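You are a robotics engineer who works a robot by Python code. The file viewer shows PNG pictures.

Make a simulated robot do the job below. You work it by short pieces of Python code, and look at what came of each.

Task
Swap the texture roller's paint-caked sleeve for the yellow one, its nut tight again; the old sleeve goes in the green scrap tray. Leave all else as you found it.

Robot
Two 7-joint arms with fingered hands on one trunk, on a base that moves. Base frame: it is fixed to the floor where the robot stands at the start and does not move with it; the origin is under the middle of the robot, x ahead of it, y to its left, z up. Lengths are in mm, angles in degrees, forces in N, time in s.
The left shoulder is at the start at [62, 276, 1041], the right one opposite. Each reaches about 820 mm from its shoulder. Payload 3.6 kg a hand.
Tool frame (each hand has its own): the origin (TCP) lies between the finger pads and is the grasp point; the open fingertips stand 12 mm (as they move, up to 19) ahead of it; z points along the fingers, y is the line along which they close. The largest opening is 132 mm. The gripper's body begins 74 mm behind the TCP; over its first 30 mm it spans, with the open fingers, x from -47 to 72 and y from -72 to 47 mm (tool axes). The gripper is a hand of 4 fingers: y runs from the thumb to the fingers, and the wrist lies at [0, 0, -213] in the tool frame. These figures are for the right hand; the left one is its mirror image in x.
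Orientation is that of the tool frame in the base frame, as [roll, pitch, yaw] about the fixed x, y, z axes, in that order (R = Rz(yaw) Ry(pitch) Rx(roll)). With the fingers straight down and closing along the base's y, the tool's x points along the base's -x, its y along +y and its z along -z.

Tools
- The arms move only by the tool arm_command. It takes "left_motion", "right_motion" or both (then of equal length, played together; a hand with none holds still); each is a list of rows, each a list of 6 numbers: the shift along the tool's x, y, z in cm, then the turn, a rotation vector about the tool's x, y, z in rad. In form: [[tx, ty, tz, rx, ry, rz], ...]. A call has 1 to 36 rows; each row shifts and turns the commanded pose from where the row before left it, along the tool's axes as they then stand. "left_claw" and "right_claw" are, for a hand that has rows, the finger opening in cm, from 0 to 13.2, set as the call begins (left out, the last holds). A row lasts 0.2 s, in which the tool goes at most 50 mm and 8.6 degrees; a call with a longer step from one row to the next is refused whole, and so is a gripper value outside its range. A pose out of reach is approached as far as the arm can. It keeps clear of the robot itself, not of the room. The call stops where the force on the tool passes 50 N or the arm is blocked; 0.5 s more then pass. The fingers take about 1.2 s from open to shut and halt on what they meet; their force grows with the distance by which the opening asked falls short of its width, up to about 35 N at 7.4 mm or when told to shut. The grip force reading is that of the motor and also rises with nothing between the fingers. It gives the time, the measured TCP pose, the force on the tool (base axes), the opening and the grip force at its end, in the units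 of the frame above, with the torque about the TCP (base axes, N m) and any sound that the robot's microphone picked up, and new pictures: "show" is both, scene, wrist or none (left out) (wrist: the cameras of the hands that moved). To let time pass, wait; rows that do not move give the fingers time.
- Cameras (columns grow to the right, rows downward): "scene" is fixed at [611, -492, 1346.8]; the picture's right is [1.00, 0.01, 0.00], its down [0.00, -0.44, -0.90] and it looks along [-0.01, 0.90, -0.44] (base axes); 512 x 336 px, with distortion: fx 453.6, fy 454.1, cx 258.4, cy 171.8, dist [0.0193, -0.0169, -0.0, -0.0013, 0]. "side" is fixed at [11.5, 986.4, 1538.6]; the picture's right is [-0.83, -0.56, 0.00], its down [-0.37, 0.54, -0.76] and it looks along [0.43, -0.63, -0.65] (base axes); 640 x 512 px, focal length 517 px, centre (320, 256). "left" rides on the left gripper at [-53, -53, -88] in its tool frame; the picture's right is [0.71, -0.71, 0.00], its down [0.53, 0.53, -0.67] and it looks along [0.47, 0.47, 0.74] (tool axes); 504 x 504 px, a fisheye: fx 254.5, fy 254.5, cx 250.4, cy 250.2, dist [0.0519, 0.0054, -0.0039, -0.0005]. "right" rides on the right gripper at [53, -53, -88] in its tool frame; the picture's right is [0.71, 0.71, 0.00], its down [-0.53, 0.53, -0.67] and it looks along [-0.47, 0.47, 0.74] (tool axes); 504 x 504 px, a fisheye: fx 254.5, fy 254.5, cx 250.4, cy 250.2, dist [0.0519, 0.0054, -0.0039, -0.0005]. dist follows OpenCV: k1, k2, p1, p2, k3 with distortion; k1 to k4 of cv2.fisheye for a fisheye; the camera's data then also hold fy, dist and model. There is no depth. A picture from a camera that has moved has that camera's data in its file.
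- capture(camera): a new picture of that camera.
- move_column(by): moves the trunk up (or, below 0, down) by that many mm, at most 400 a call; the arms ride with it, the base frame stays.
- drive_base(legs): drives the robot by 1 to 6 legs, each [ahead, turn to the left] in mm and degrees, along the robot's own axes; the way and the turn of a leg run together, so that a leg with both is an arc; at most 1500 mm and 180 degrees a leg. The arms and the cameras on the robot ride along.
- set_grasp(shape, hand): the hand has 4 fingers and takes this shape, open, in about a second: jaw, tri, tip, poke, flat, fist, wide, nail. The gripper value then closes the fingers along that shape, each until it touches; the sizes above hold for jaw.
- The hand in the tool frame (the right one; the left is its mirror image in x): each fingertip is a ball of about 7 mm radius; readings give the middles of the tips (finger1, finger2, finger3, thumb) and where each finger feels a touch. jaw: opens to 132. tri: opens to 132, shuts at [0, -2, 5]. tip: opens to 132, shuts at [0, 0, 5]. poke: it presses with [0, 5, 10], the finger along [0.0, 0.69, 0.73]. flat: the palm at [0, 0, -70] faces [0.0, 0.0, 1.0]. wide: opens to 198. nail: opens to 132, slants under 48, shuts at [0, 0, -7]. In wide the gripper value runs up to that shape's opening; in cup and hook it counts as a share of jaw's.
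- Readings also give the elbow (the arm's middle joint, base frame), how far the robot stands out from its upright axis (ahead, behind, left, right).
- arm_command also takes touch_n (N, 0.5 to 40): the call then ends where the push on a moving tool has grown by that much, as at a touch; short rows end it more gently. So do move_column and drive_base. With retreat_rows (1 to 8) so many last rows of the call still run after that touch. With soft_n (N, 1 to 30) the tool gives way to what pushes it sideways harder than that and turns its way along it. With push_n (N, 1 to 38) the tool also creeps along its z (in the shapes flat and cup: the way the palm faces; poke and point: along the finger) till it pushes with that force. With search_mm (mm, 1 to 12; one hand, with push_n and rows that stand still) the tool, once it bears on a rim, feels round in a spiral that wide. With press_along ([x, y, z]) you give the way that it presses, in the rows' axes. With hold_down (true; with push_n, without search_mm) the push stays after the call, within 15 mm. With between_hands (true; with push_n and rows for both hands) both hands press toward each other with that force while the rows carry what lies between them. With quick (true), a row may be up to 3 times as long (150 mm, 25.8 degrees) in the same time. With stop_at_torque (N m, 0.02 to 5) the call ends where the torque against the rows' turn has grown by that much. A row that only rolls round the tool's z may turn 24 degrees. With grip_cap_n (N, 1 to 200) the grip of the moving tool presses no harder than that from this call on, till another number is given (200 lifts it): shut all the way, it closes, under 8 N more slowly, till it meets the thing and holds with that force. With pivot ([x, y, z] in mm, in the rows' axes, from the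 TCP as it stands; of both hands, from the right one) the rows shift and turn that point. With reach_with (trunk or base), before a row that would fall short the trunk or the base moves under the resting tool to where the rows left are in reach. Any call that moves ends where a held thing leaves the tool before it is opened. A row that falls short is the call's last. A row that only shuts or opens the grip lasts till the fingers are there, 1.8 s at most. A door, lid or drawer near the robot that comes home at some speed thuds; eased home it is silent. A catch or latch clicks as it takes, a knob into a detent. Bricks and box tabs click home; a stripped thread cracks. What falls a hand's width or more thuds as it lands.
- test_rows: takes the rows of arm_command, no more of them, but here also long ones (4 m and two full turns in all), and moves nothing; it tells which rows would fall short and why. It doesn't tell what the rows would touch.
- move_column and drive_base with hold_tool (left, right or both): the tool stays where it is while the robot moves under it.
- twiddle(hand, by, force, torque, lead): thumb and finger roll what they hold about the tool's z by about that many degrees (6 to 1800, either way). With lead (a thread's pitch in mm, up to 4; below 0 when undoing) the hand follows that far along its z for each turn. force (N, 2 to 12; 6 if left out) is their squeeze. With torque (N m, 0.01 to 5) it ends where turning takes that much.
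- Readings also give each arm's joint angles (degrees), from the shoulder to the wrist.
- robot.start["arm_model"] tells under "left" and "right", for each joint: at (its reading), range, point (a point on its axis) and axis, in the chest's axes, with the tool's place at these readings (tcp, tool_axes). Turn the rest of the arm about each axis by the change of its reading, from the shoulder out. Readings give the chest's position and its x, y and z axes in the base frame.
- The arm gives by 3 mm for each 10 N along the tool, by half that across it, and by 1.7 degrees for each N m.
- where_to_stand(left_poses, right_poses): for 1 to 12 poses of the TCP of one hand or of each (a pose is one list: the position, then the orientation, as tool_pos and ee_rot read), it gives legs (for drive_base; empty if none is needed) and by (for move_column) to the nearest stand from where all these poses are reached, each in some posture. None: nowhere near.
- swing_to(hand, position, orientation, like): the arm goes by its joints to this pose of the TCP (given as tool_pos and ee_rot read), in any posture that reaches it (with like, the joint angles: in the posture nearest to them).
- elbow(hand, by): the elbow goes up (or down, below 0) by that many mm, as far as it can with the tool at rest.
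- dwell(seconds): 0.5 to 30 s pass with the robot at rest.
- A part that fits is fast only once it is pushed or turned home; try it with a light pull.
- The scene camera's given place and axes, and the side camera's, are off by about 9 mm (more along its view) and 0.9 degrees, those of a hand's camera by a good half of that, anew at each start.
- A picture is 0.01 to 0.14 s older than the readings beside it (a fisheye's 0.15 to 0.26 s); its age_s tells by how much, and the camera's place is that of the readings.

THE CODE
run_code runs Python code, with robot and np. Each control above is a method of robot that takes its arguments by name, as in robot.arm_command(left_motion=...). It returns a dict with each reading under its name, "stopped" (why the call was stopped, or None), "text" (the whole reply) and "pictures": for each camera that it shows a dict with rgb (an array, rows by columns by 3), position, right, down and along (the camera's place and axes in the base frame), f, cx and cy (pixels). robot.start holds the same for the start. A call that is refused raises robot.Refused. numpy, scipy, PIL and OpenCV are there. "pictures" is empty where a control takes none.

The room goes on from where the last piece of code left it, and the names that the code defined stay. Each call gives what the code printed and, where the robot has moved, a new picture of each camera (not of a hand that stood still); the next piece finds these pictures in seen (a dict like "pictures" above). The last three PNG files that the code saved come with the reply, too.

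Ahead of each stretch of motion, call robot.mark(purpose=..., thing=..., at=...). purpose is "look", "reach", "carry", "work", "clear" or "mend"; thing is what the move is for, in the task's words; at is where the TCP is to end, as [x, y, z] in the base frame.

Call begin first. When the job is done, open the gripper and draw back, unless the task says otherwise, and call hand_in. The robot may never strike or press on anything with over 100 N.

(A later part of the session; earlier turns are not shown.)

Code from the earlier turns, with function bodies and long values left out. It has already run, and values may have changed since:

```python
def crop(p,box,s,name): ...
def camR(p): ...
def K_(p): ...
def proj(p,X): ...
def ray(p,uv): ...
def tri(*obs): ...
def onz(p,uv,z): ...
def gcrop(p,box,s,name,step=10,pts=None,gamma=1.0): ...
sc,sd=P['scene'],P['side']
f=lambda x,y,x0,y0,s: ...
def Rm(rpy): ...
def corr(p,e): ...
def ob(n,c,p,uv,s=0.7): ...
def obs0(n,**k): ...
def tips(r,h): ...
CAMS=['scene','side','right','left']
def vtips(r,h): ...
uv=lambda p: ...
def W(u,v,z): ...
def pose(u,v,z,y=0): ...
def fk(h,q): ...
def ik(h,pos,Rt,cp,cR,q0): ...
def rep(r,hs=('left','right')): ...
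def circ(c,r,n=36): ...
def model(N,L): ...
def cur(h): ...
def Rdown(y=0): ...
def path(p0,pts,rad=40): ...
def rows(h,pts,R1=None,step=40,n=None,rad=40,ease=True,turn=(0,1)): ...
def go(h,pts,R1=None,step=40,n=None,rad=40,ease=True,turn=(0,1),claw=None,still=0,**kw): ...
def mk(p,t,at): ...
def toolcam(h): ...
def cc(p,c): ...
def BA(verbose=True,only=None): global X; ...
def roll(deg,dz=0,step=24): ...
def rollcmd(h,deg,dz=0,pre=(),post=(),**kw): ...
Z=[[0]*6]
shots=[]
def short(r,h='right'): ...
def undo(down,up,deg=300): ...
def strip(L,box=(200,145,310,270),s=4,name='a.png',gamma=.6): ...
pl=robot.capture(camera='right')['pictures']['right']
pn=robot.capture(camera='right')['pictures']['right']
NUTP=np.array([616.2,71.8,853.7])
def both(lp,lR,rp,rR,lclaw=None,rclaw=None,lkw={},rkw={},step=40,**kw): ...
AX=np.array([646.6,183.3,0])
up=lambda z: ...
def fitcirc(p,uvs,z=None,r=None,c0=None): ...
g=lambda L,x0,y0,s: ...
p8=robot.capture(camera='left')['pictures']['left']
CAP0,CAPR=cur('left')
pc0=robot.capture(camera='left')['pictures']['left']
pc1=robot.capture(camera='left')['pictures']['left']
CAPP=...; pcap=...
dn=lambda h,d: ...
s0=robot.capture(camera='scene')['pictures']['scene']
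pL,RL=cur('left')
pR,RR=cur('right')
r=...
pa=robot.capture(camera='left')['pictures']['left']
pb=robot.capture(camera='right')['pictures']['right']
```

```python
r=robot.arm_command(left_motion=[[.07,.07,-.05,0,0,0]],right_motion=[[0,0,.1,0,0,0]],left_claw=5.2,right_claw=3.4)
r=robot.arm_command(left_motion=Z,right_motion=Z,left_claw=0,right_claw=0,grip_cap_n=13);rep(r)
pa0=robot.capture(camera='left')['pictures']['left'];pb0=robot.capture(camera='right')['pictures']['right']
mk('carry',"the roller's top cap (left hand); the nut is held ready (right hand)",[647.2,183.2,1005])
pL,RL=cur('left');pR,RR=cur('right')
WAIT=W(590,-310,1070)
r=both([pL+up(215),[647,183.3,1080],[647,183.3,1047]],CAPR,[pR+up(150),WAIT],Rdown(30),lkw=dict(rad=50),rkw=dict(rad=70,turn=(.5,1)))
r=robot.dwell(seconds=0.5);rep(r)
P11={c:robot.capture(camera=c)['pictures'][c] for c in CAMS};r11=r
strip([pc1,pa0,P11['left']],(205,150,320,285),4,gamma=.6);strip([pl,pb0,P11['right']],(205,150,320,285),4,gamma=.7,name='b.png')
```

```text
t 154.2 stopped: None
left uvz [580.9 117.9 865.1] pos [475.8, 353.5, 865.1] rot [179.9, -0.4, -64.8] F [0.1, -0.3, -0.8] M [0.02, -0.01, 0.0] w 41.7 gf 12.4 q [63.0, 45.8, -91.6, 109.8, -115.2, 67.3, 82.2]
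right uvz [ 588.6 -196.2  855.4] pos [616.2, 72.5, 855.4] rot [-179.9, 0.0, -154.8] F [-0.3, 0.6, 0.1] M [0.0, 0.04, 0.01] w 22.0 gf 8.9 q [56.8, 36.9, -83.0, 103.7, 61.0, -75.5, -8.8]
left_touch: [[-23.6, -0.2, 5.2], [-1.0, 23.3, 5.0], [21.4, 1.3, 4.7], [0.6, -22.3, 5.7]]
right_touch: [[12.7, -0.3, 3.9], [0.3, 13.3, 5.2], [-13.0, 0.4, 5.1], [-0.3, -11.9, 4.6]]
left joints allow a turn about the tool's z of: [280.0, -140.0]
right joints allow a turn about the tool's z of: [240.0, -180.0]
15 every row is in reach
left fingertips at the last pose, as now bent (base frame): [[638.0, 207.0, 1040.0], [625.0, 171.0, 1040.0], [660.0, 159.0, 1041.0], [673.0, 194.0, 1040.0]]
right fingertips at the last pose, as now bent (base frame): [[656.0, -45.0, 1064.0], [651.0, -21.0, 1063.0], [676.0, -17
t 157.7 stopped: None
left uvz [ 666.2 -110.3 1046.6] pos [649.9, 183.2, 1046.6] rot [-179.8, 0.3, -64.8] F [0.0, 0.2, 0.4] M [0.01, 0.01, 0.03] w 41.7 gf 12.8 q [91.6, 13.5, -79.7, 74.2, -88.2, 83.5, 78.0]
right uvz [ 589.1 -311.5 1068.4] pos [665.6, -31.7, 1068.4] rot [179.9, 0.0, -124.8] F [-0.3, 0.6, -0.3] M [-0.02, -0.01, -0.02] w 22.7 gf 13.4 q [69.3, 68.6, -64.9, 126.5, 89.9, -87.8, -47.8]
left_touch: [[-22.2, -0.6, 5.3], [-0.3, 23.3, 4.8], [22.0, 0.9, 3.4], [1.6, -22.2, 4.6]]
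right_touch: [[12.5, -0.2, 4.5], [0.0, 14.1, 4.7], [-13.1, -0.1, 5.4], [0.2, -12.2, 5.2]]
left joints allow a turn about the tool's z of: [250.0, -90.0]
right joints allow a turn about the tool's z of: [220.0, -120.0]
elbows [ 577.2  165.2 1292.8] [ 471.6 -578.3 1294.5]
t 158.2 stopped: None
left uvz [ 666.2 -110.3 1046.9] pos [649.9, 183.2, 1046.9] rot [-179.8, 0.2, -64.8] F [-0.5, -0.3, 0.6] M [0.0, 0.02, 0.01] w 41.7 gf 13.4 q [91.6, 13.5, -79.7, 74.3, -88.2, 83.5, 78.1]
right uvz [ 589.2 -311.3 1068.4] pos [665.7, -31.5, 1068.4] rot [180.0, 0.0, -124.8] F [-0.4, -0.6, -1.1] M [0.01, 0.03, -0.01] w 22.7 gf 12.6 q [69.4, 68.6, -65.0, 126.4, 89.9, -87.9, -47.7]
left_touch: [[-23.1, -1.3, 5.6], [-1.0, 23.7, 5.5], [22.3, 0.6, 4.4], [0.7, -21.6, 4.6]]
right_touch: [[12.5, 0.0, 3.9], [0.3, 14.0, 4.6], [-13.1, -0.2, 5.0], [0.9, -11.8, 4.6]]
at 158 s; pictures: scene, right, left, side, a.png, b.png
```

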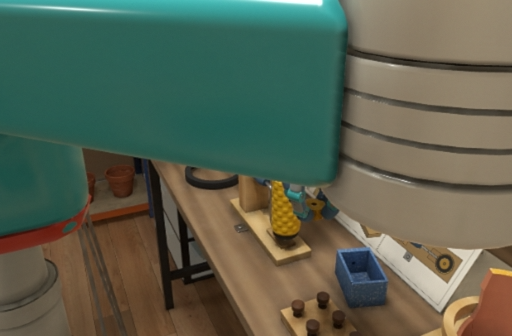

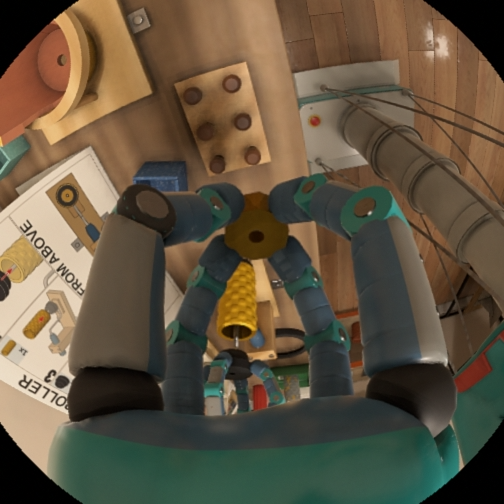

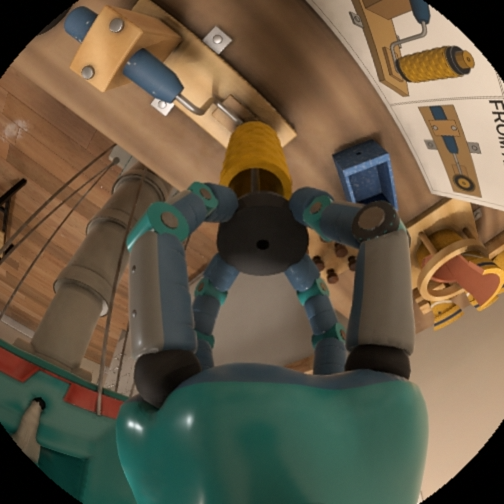

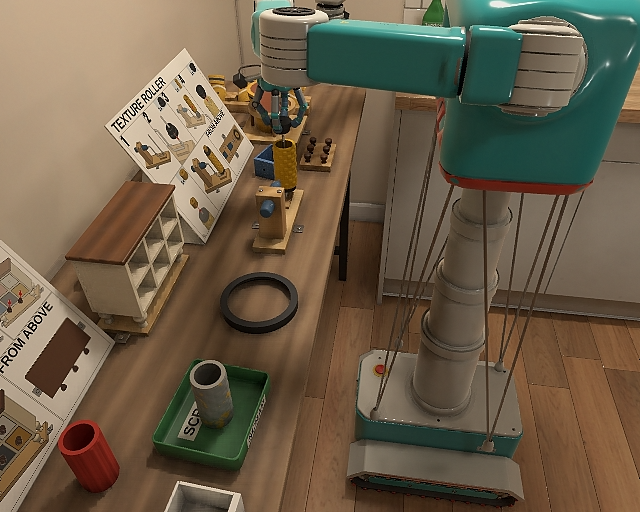

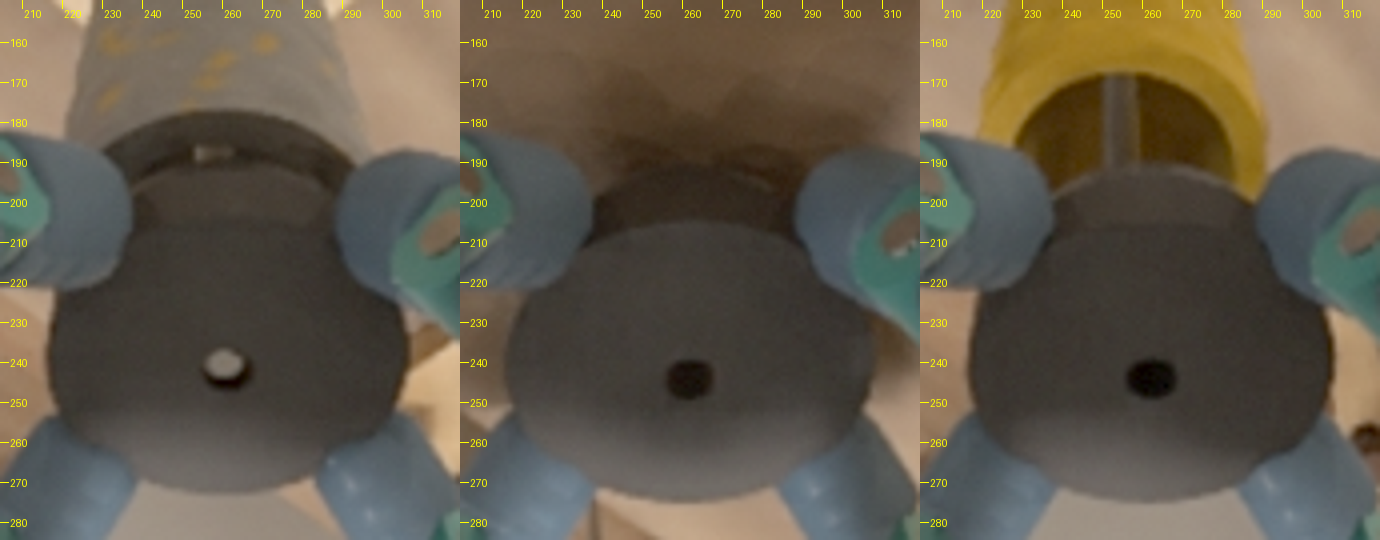

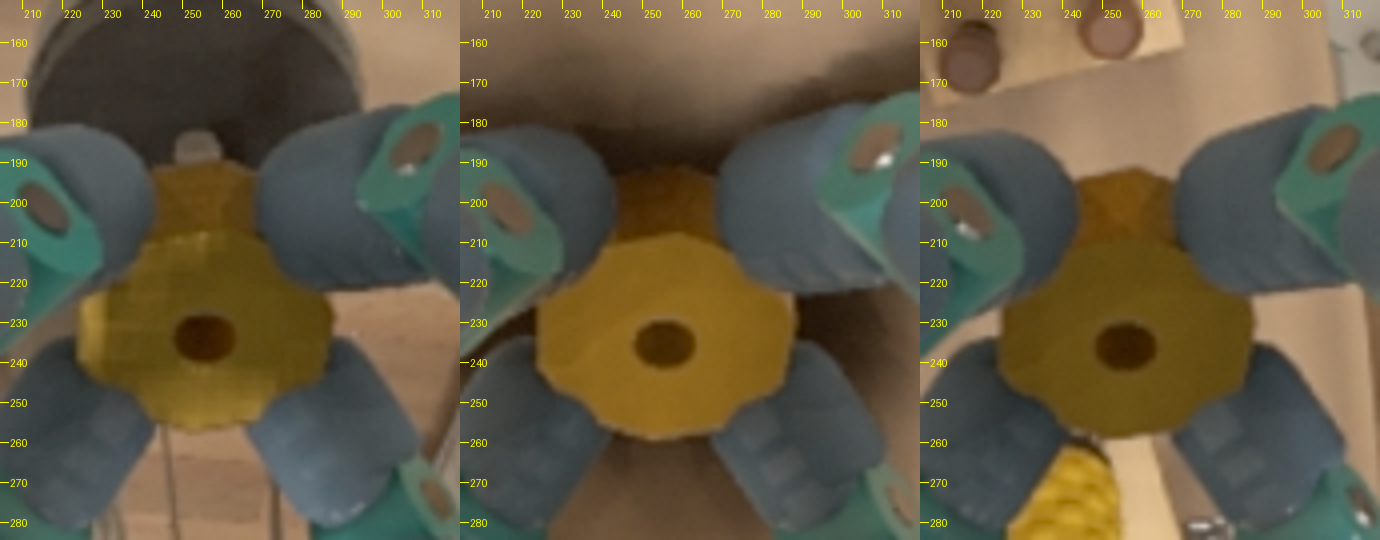

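```python
plc=cc(P11['left'],'left');prc=cc(P11['right'],'right')
gcrop(P11['left'],(215,140,305,260),9,'a.png',gamma=.6,pts=proj(plc,np.r_[circ(AX+up(993.5),19.1),[AX+up(z) for z in range(930,1016,10)]]))
gcrop(P11['right'],(205,310,275,390),13,'b.png',gamma=.6,pts=proj(prc,np.r_[circ(AX+up(993.5),19.1),[AX+up(1015)]]))
gcrop(P11['left'],(70,10,310,150),4.2,'c.png',pts=proj(plc,[X[n] for n in ['br','br2','c1','c4','c3','s1','s2','p1','p2']]))
```

```text
at 158 s; pictures: a.png, b.png, c.png
```

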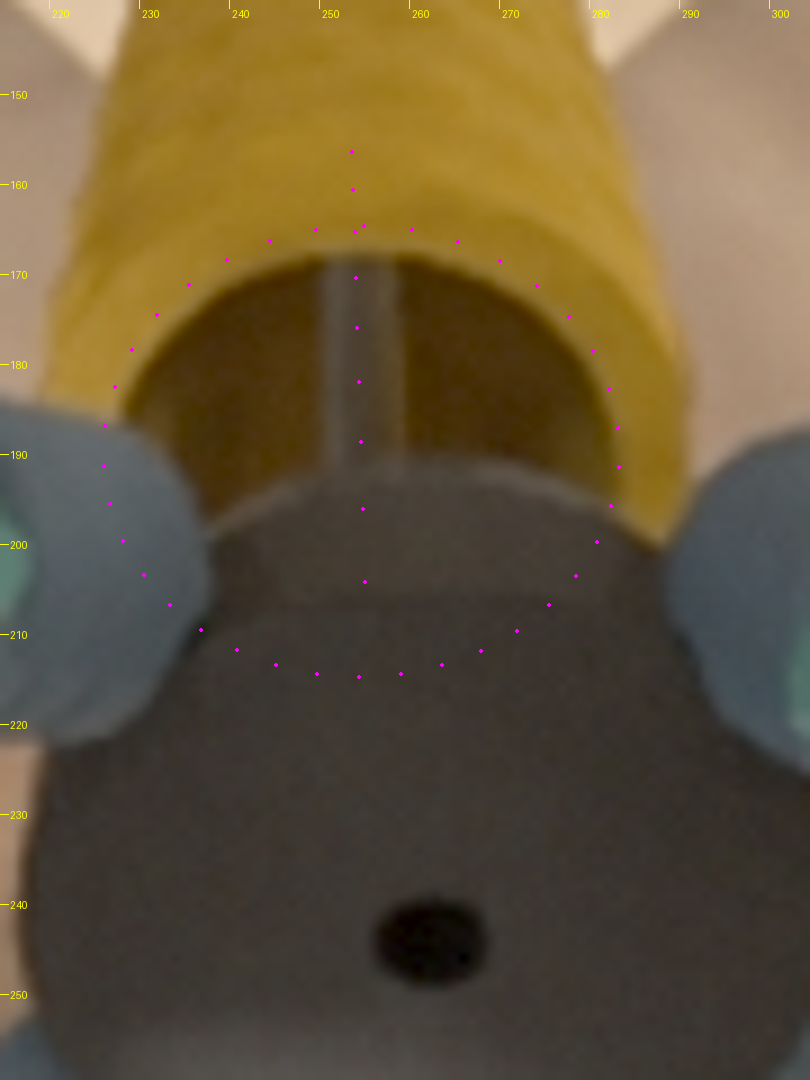

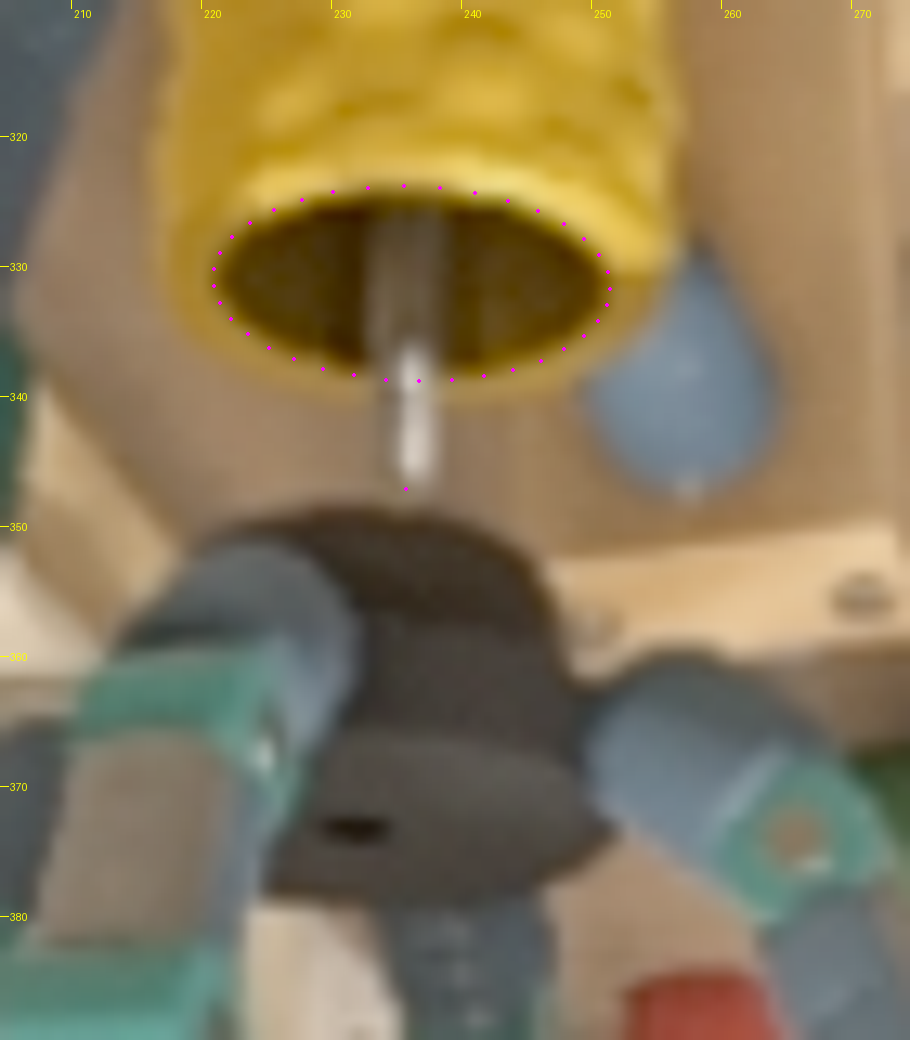

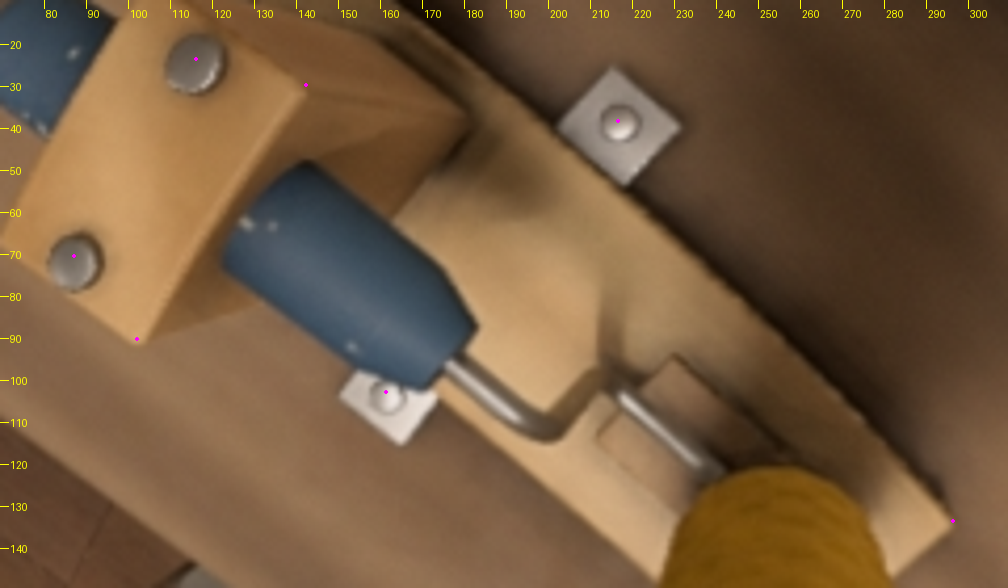

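```python
H,res=tri((plc,(262.4,242.8)),(prc,(231.8,373.2)));print(H,res,H-AX)
pL,RL=cur('left')
d=AX-H;d[2]=-6
r=go('left',[pL+d],Rdown(90),n=2,ease=False,still=2)
P12={c:robot.capture(camera=c)['pictures'][c] for c in CAMS}
plc=cc(P12['left'],'left');prc=cc(P12['right'],'right')
gcrop(P12['left'],(215,140,305,260),9,'a.png',gamma=.6,pts=proj(plc,np.r_[circ(AX+up(993.5),19.1),[AX+up(z) for z in range(930,1045,10)]]))
gcrop(P12['right'],(205,310,275,390),13,'b.png',gamma=.6,pts=proj(prc,np.r_[circ(AX+up(993.5),19.1),[AX+up(z) for z in range(1015,1046,5)]]))
```

```text
[ 650.1  183.9 1048.5] [0.1, 0.1] [3.5000e+00 6.0000e-01 1.0485e+03]
t 159.0 stopped: None
left uvz [ 663.5 -109.8 1039.9] pos [647.3, 182.5, 1039.9] rot [-179.8, 0.2, -64.8] F [0.8, 0.1, 0.2] M [0.01, 0.0, 0.0] w 41.7 gf 12.7 q [91.0, 13.6, -80.2, 75.4, -88.8, 82.8, 78.9]
left_touch: [[-23.1, -1.1, 4.7], [-1.5, 22.4, 4.9], [22.7, 0.9, 3.4], [0.7, -22.3, 5.5]]
right_touch: [[12.4, 1.0, 4.2], [-0.3, 14.0, 5.1], [-13.0, 0.7, 4.8], [0.3, -12.6, 5.7]]
left joints allow a turn about the tool's z of: [250.0, -90.0]
at 159 s; pictures: scene, left, side, a.png, b.png
```

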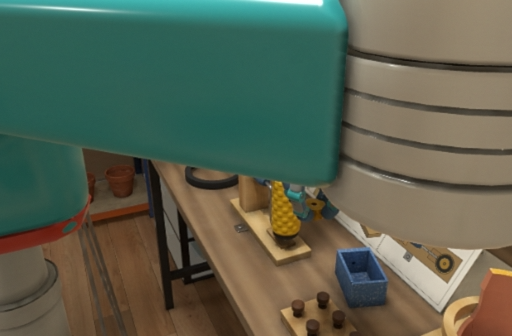

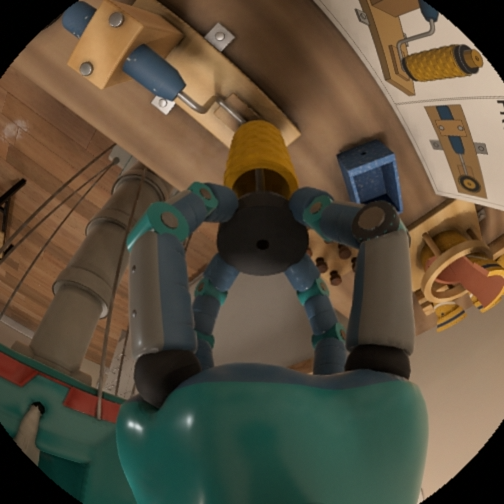

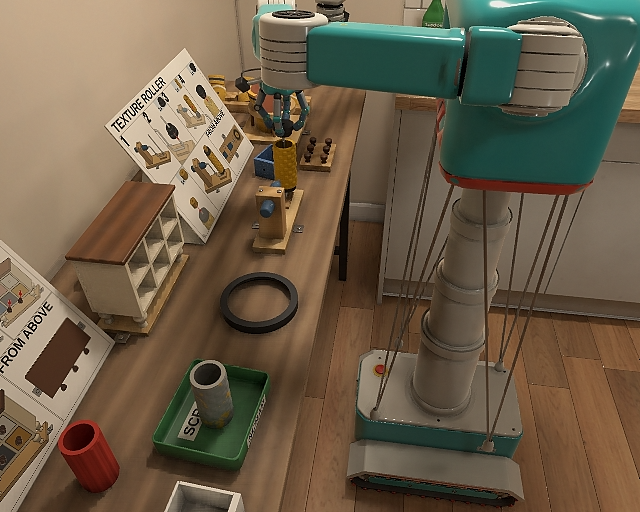

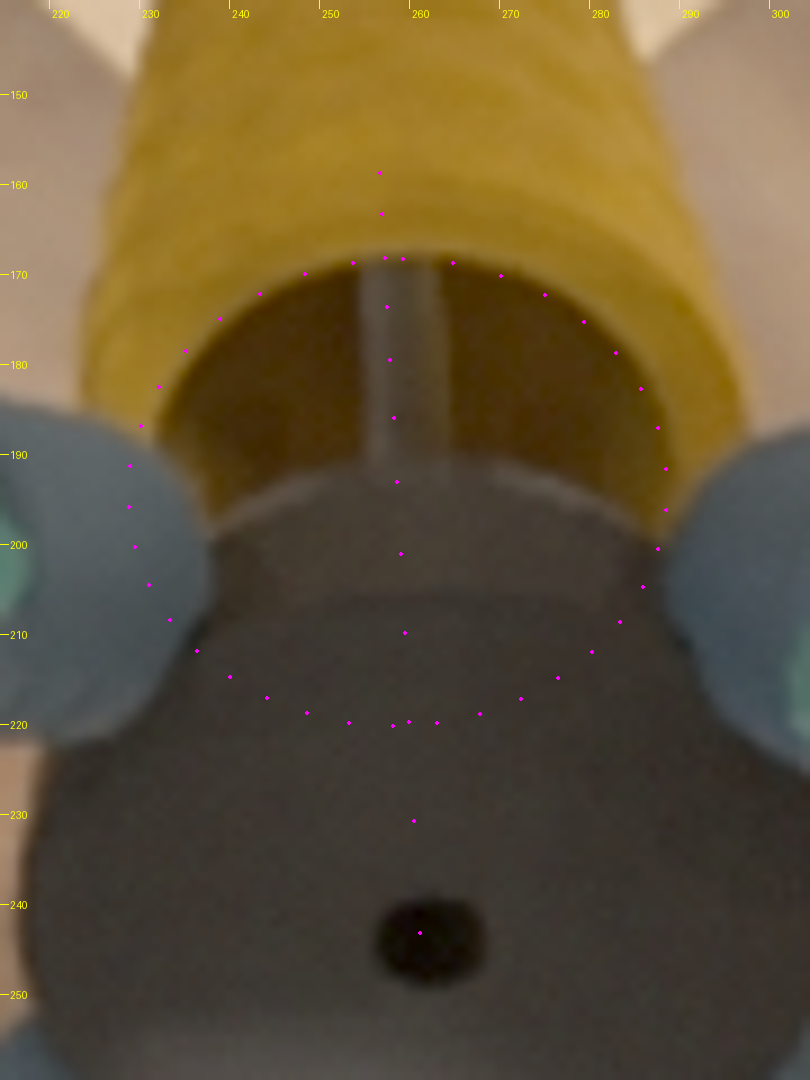

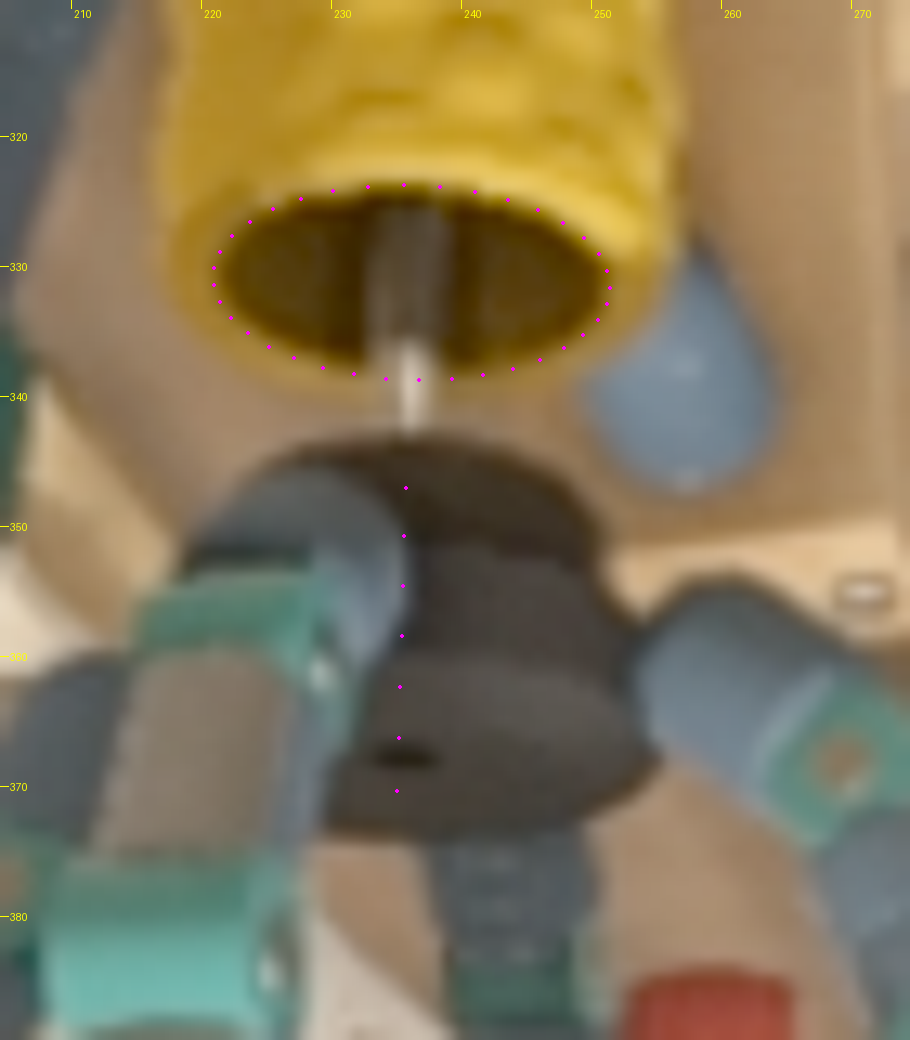

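```python
r=robot.arm_command(left_motion=[[0,0,.15,0,0,0]]*4+[[0,0,.3,0,0,0]]*8+[[0,0,.15,0,0,0]]*7,touch_n=4);rep(r,('left',))
P13={c:robot.capture(camera=c)['pictures'][c] for c in CAMS}
strip([pc0,P13['left']],(205,150,320,285),5,gamma=.6);gcrop(P13['right'],(205,300,275,380),11,'b.png',gamma=.6)
```

```text
t 163.3 stopped: stopped in row 19 (left hand): the force on the tool changed by as much as was asked; the commanded pose now lies on the row's line, as far along as the tool got
left uvz [ 662.2 -109.2 1004.2] pos [645.8, 182.5, 1004.2] rot [-179.8, -0.1, -64.8] F [0.3, -0.2, 4.2] M [-0.07, 0.0, 0.01] w 41.7 gf 12.6 q [87.9, 12.1, -82.5, 73.8, -91.2, 79.7, 78.4]
left_touch: [[-23.0, -2.0, 4.8], [-1.5, 22.7, 5.0], [23.0, 0.5, 6.5], [0.9, -22.8, 4.5]]
right_touch: [[13.5, 0.6, 4.3], [0.6, 13.7, 4.9], [-12.8, 0.1, 3.9], [0.2, -11.8, 4.5]]
left joints allow a turn about the tool's z of: [250.0, -90.0]
stopped in row 19 (left hand): the force on the tool changed by as much as was asked; the commanded pose now lies on the row's line, as far along as the tool got
at 163 s; pictures: scene, left, side, a.png, b.png
```

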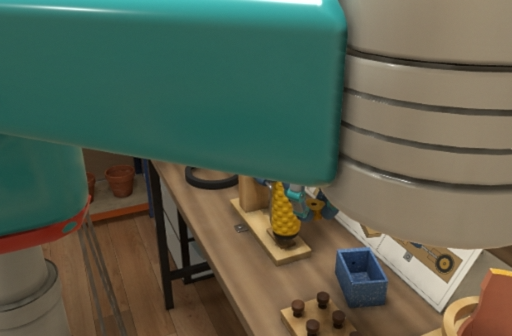

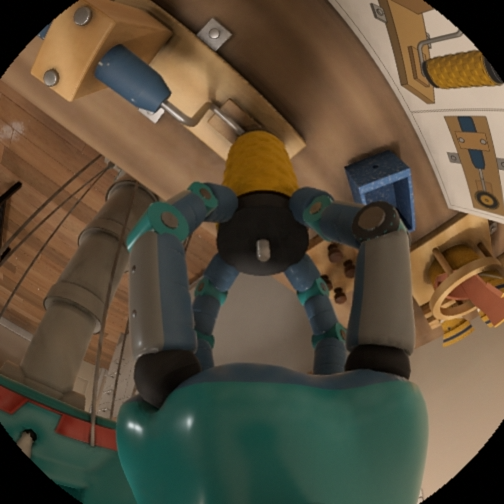

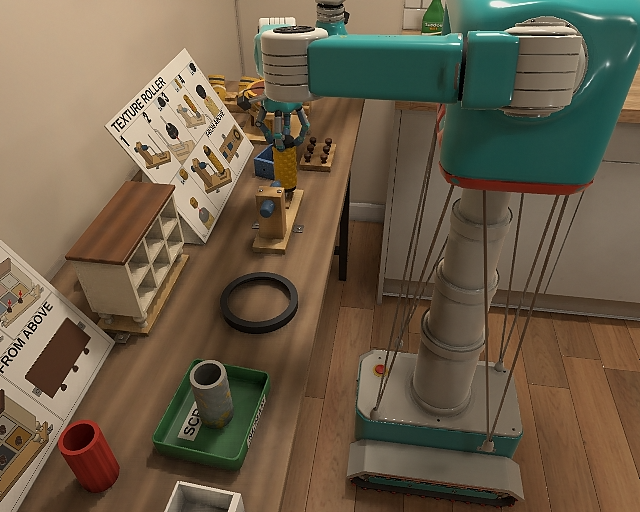

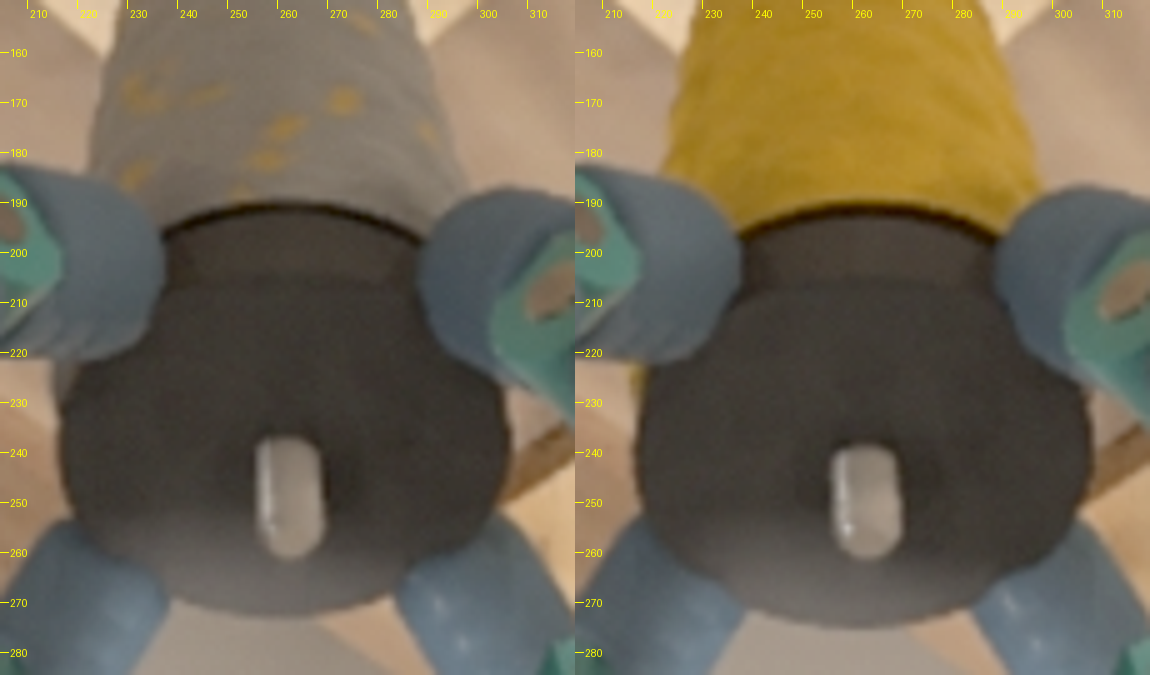

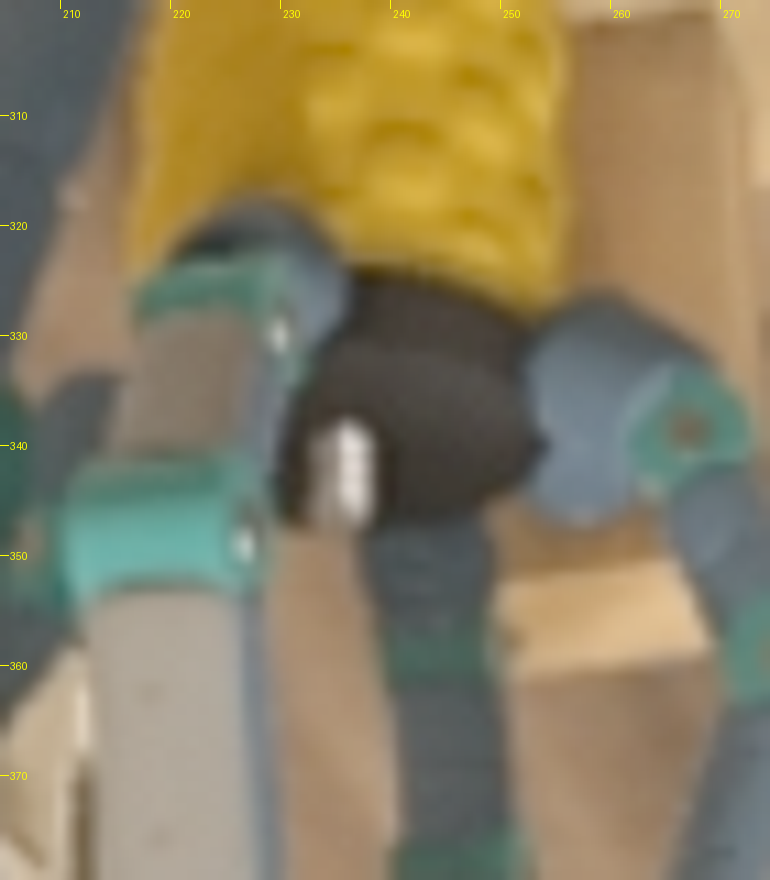

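```python
mk('work',"the roller's top cap",cur('left')[0])
r=robot.arm_command(left_motion=Z*4,push_n=9);rep(r,('left',))
pa=robot.capture(camera='left')['pictures']['left']
mk('clear',"the roller's top cap",cur('left')[0]+up(60))
r=robot.arm_command(left_motion=Z*2,left_claw=6.2);rep(r,('left',))
pb=robot.capture(camera='left')['pictures']['left']
strip([p8,pa,pb],(215,175,310,285),5,gamma=.55)
```

```text
t 164.6 stopped: None
left uvz [ 662.3 -109.4 1003.8] pos [646.0, 182.3, 1003.8] rot [-179.6, -0.3, -64.7] F [-1.2, 0.8, 9.1] M [-0.11, -0.06, 0.0] w 41.4 gf 12.9 q [87.8, 12.1, -82.5, 73.7, -91.3, 79.5, 78.3]
left_touch: [[-22.7, -1.4, 5.4], [-0.9, 23.0, 4.9], [23.4, 0.7, 7.4], [1.0, -21.8, 4.4]]
right_touch: [[13.0, -0.3, 4.9], [0.3, 14.2, 5.5], [-12.6, -0.1, 4.5], [0.3, -12.0, 5.3]]
left joints allow a turn about the tool's z of: [250.0, -90.0]
t 167.1 stopped: None
left uvz [ 662.6 -109.2 1002.6] pos [646.2, 182.6, 1002.6] rot [-179.8, -0.5, -64.8] F [0.3, -0.2, -0.6] M [-0.03, 0.0, 0.01] w 61.4 gf 0.1 q [87.7, 12.3, -82.5, 73.9, -91.3, 79.4, 78.3]
right_touch: [[13.6, 0.2, 4.0], [-0.1, 14.2, 5.2], [-12.7, 0.0, 4.7], [-0.2, -12.2, 4.7]]
left joints allow a turn about the tool's z of: [250.0, -90.0]
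at 167 s; pictures: scene, left, side, a.png
```

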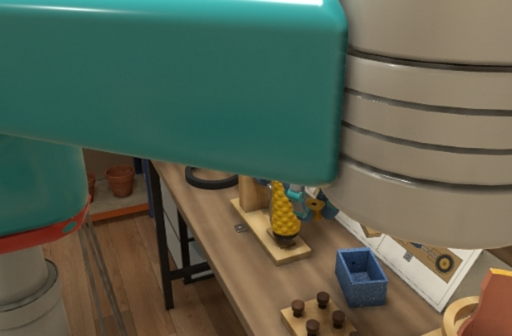

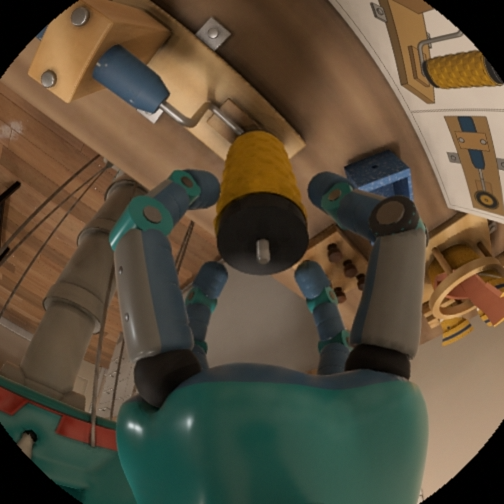

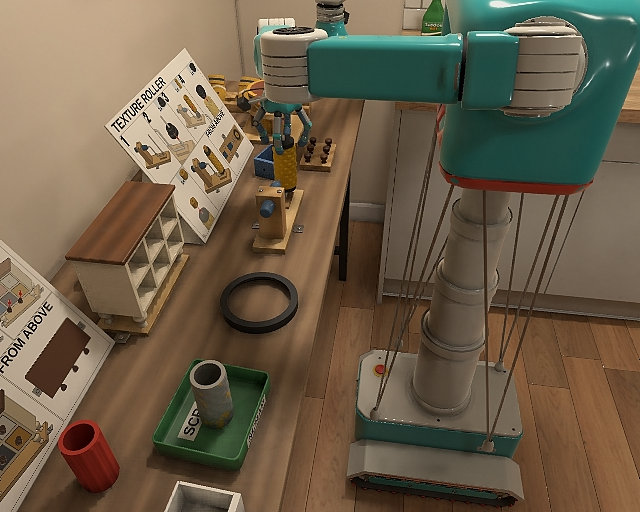

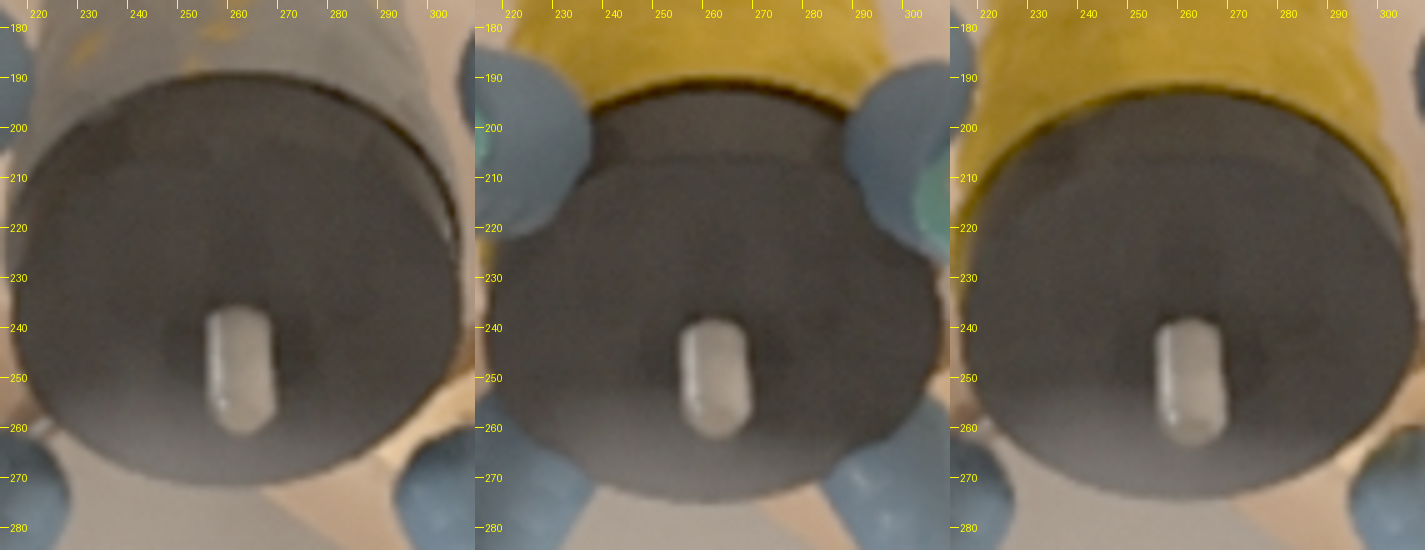

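```python
mk('carry',"the roller's nut",[646,182.8,1022])
pL,RL=cur('left')
ml=rows('left',[pL+up(72),W(660,105,1076)],Rdown(135),n=12,rad=35,turn=(.25,1))
mr=Z*3+rows('right',[AX+up(1062),AX+up(1040)],Rm([180,0,-11.6]),n=20,rad=20)+Z*2
ml=ml+Z*(len(mr)-len(ml))
print(robot.test_rows(left_motion=ml,right_motion=mr)['text'][:100])
r=robot.arm_command(left_motion=ml,right_motion=mr);rep(r)
P14={c:robot.capture(camera=c)['pictures'][c] for c in CAMS}
plc=cc(P14['left'],'left');prc=cc(P14['right'],'right');pR,RR=cur('right')
gcrop(P14['right'],(205,135,305,265),8,'a.png',gamma=.6,pts=proj(prc,np.r_[circ(AX+up(1003.5),23),[AX+up(z) for z in range(1005,1046,5)]]))
c=proj(plc,[AX+up(1020)])[0].astype(int);print(c)
gcrop(P14['left'],(c[0]-35,c[1]-35,c[0]+35,c[1]+35),13,'b.png',gamma=.6,pts=proj(plc,np.r_[circ(AX+up(1003.5),23),[AX+up(z) for z in range(1005,1046,5)]]))
```

```text
every row is in reach
left fingertips at the last pose, as now bent (base frame): [[518.0, 387.0, 10
t 172.6 stopped: None
left uvz [ 658.8  103.  1075.9] pos [552.6, 373.1, 1075.9] rot [-179.7, 0.6, -19.8] F [0.4, -0.6, 0.0] M [0.01, 0.01, 0.02] w 61.4 gf 0.0 q [85.4, 51.2, -78.5, 106.1, -86.2, 83.9, 116.7]
right uvz [ 662.5 -110.  1041.5] pos [646.5, 181.9, 1041.5] rot [-179.9, 0.2, -12.0] F [0.5, 0.1, -0.3] M [-0.02, -0.01, -0.03] w 22.2 gf 12.4 q [80.7, 28.7, -72.0, 92.0, 84.5, -89.2, -154.6]
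right_touch: [[13.8, -0.1, 4.0], [-0.4, 14.0, 5.0], [-13.0, 0.1, 5.5], [-0.2, -11.3, 4.5]]
left joints allow a turn about the tool's z of: [280.0, -50.0]
right joints allow a turn about the tool's z of: [330.0, -10.0]
[258 343]
at 173 s; pictures: scene, right, left, side, a.png, b.png
```

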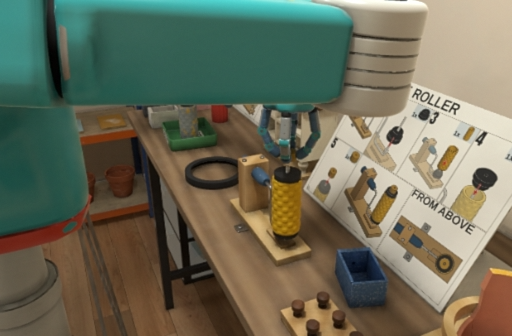

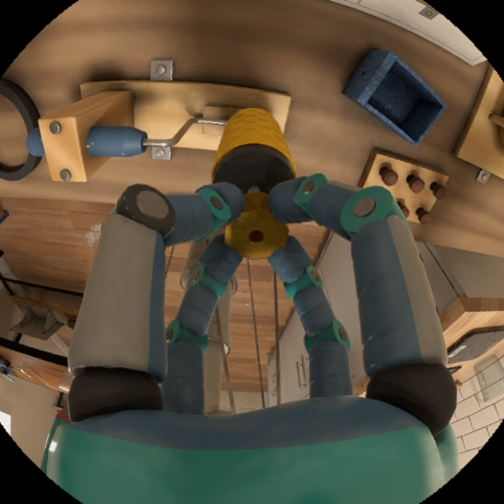

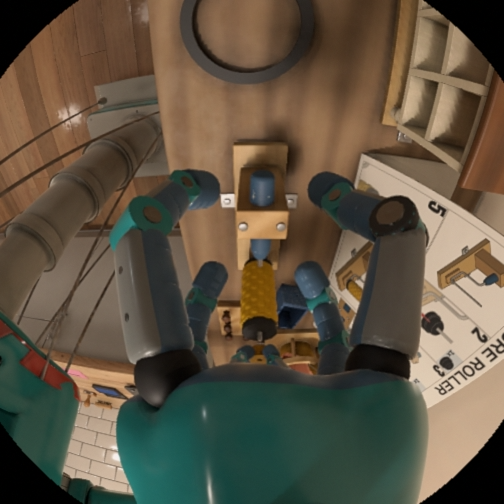

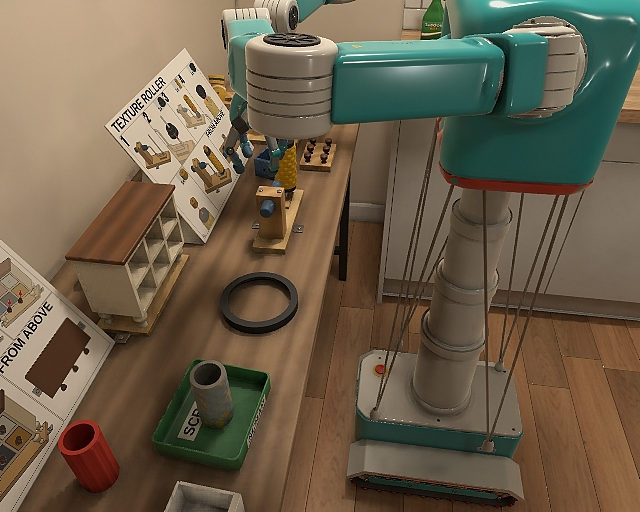

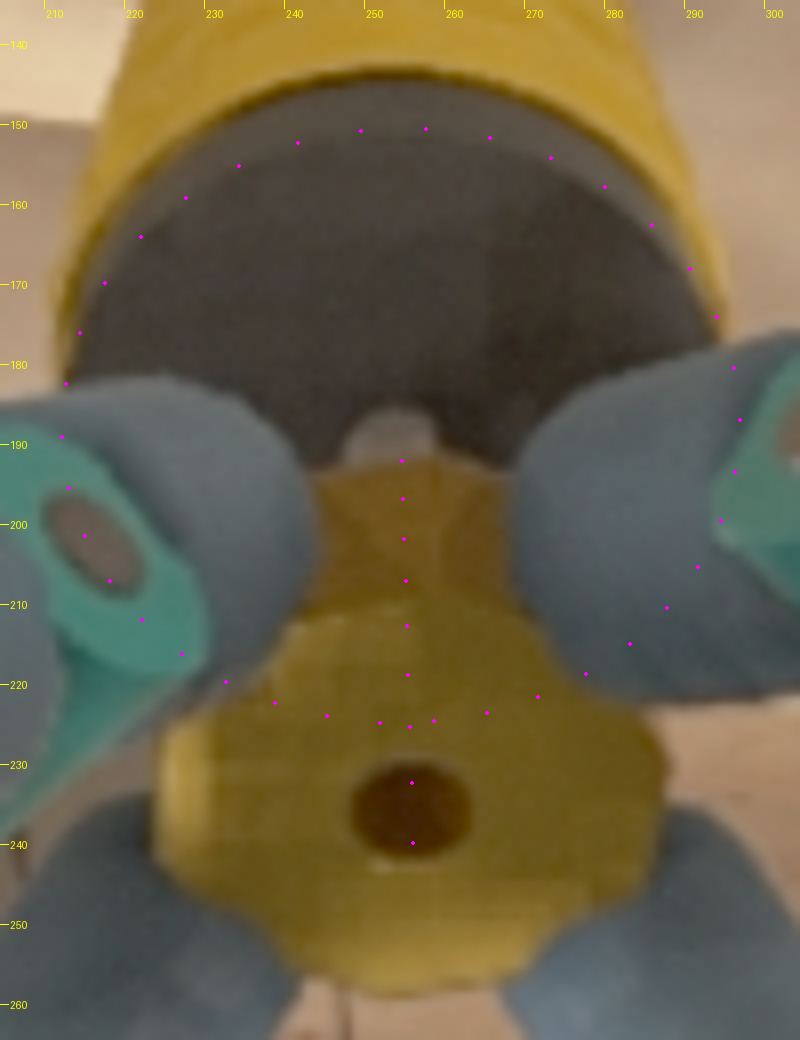

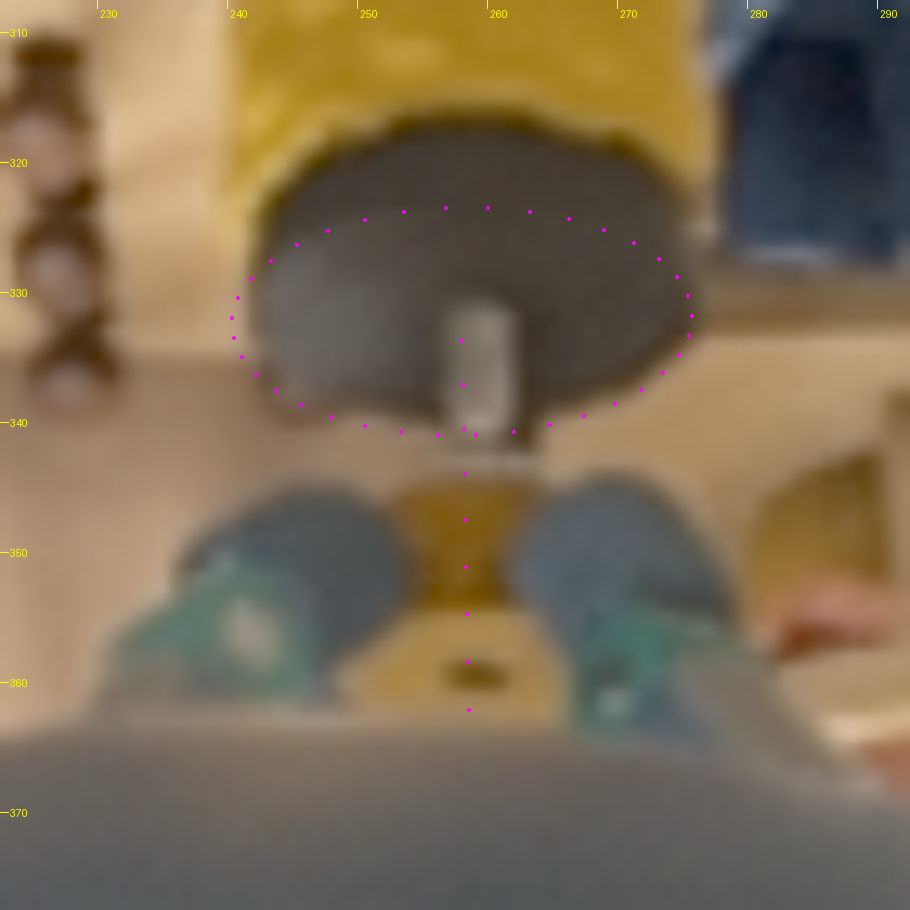

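```python
pR,RR=cur('right')
m=rows('right',[pR+W(.8,.65,-7)],Rm([180,0,-11.8]),n=2,ease=False)+[[0,0,.15,0,0,0]]*13
r=robot.arm_command(right_motion=m,touch_n=3);rep(r,('right',))
P15={c:robot.capture(camera=c)['pictures'][c] for c in CAMS}
strip([shots[-2],shots[-1],P15['right']]);gcrop(P15['left'],(223,308,293,378),12,'b.png',gamma=.6)
```

```text
t 175.7 stopped: stopped in row 13 (right hand): the force on the tool changed by as much as was asked; the commanded pose now lies on the row's line, as far along as the tool got
right uvz [ 662.8 -108.8 1020.7] pos [646.2, 183.1, 1020.7] rot [-179.9, -0.2, -11.4] F [-2.5, -1.4, 0.4] M [0.01, 0.04, 0.0] w 22.5 gf 13.1 q [79.8, 28.0, -74.3, 91.4, 83.1, -86.8, -155.1]
right_touch: [[12.7, 0.7, 3.5], [-0.1, 13.4, 5.4], [-13.6, 0.0, 5.1], [-0.1, -12.7, 5.1]]
right joints allow a turn about the tool's z of: [330.0, -10.0]
stopped in row 13 (right hand): the force on the tool changed by as much as was asked; the commanded pose now lies on the row's line, as far along as the tool got
at 176 s; pictures: scene, right, side, a.png, b.png
```

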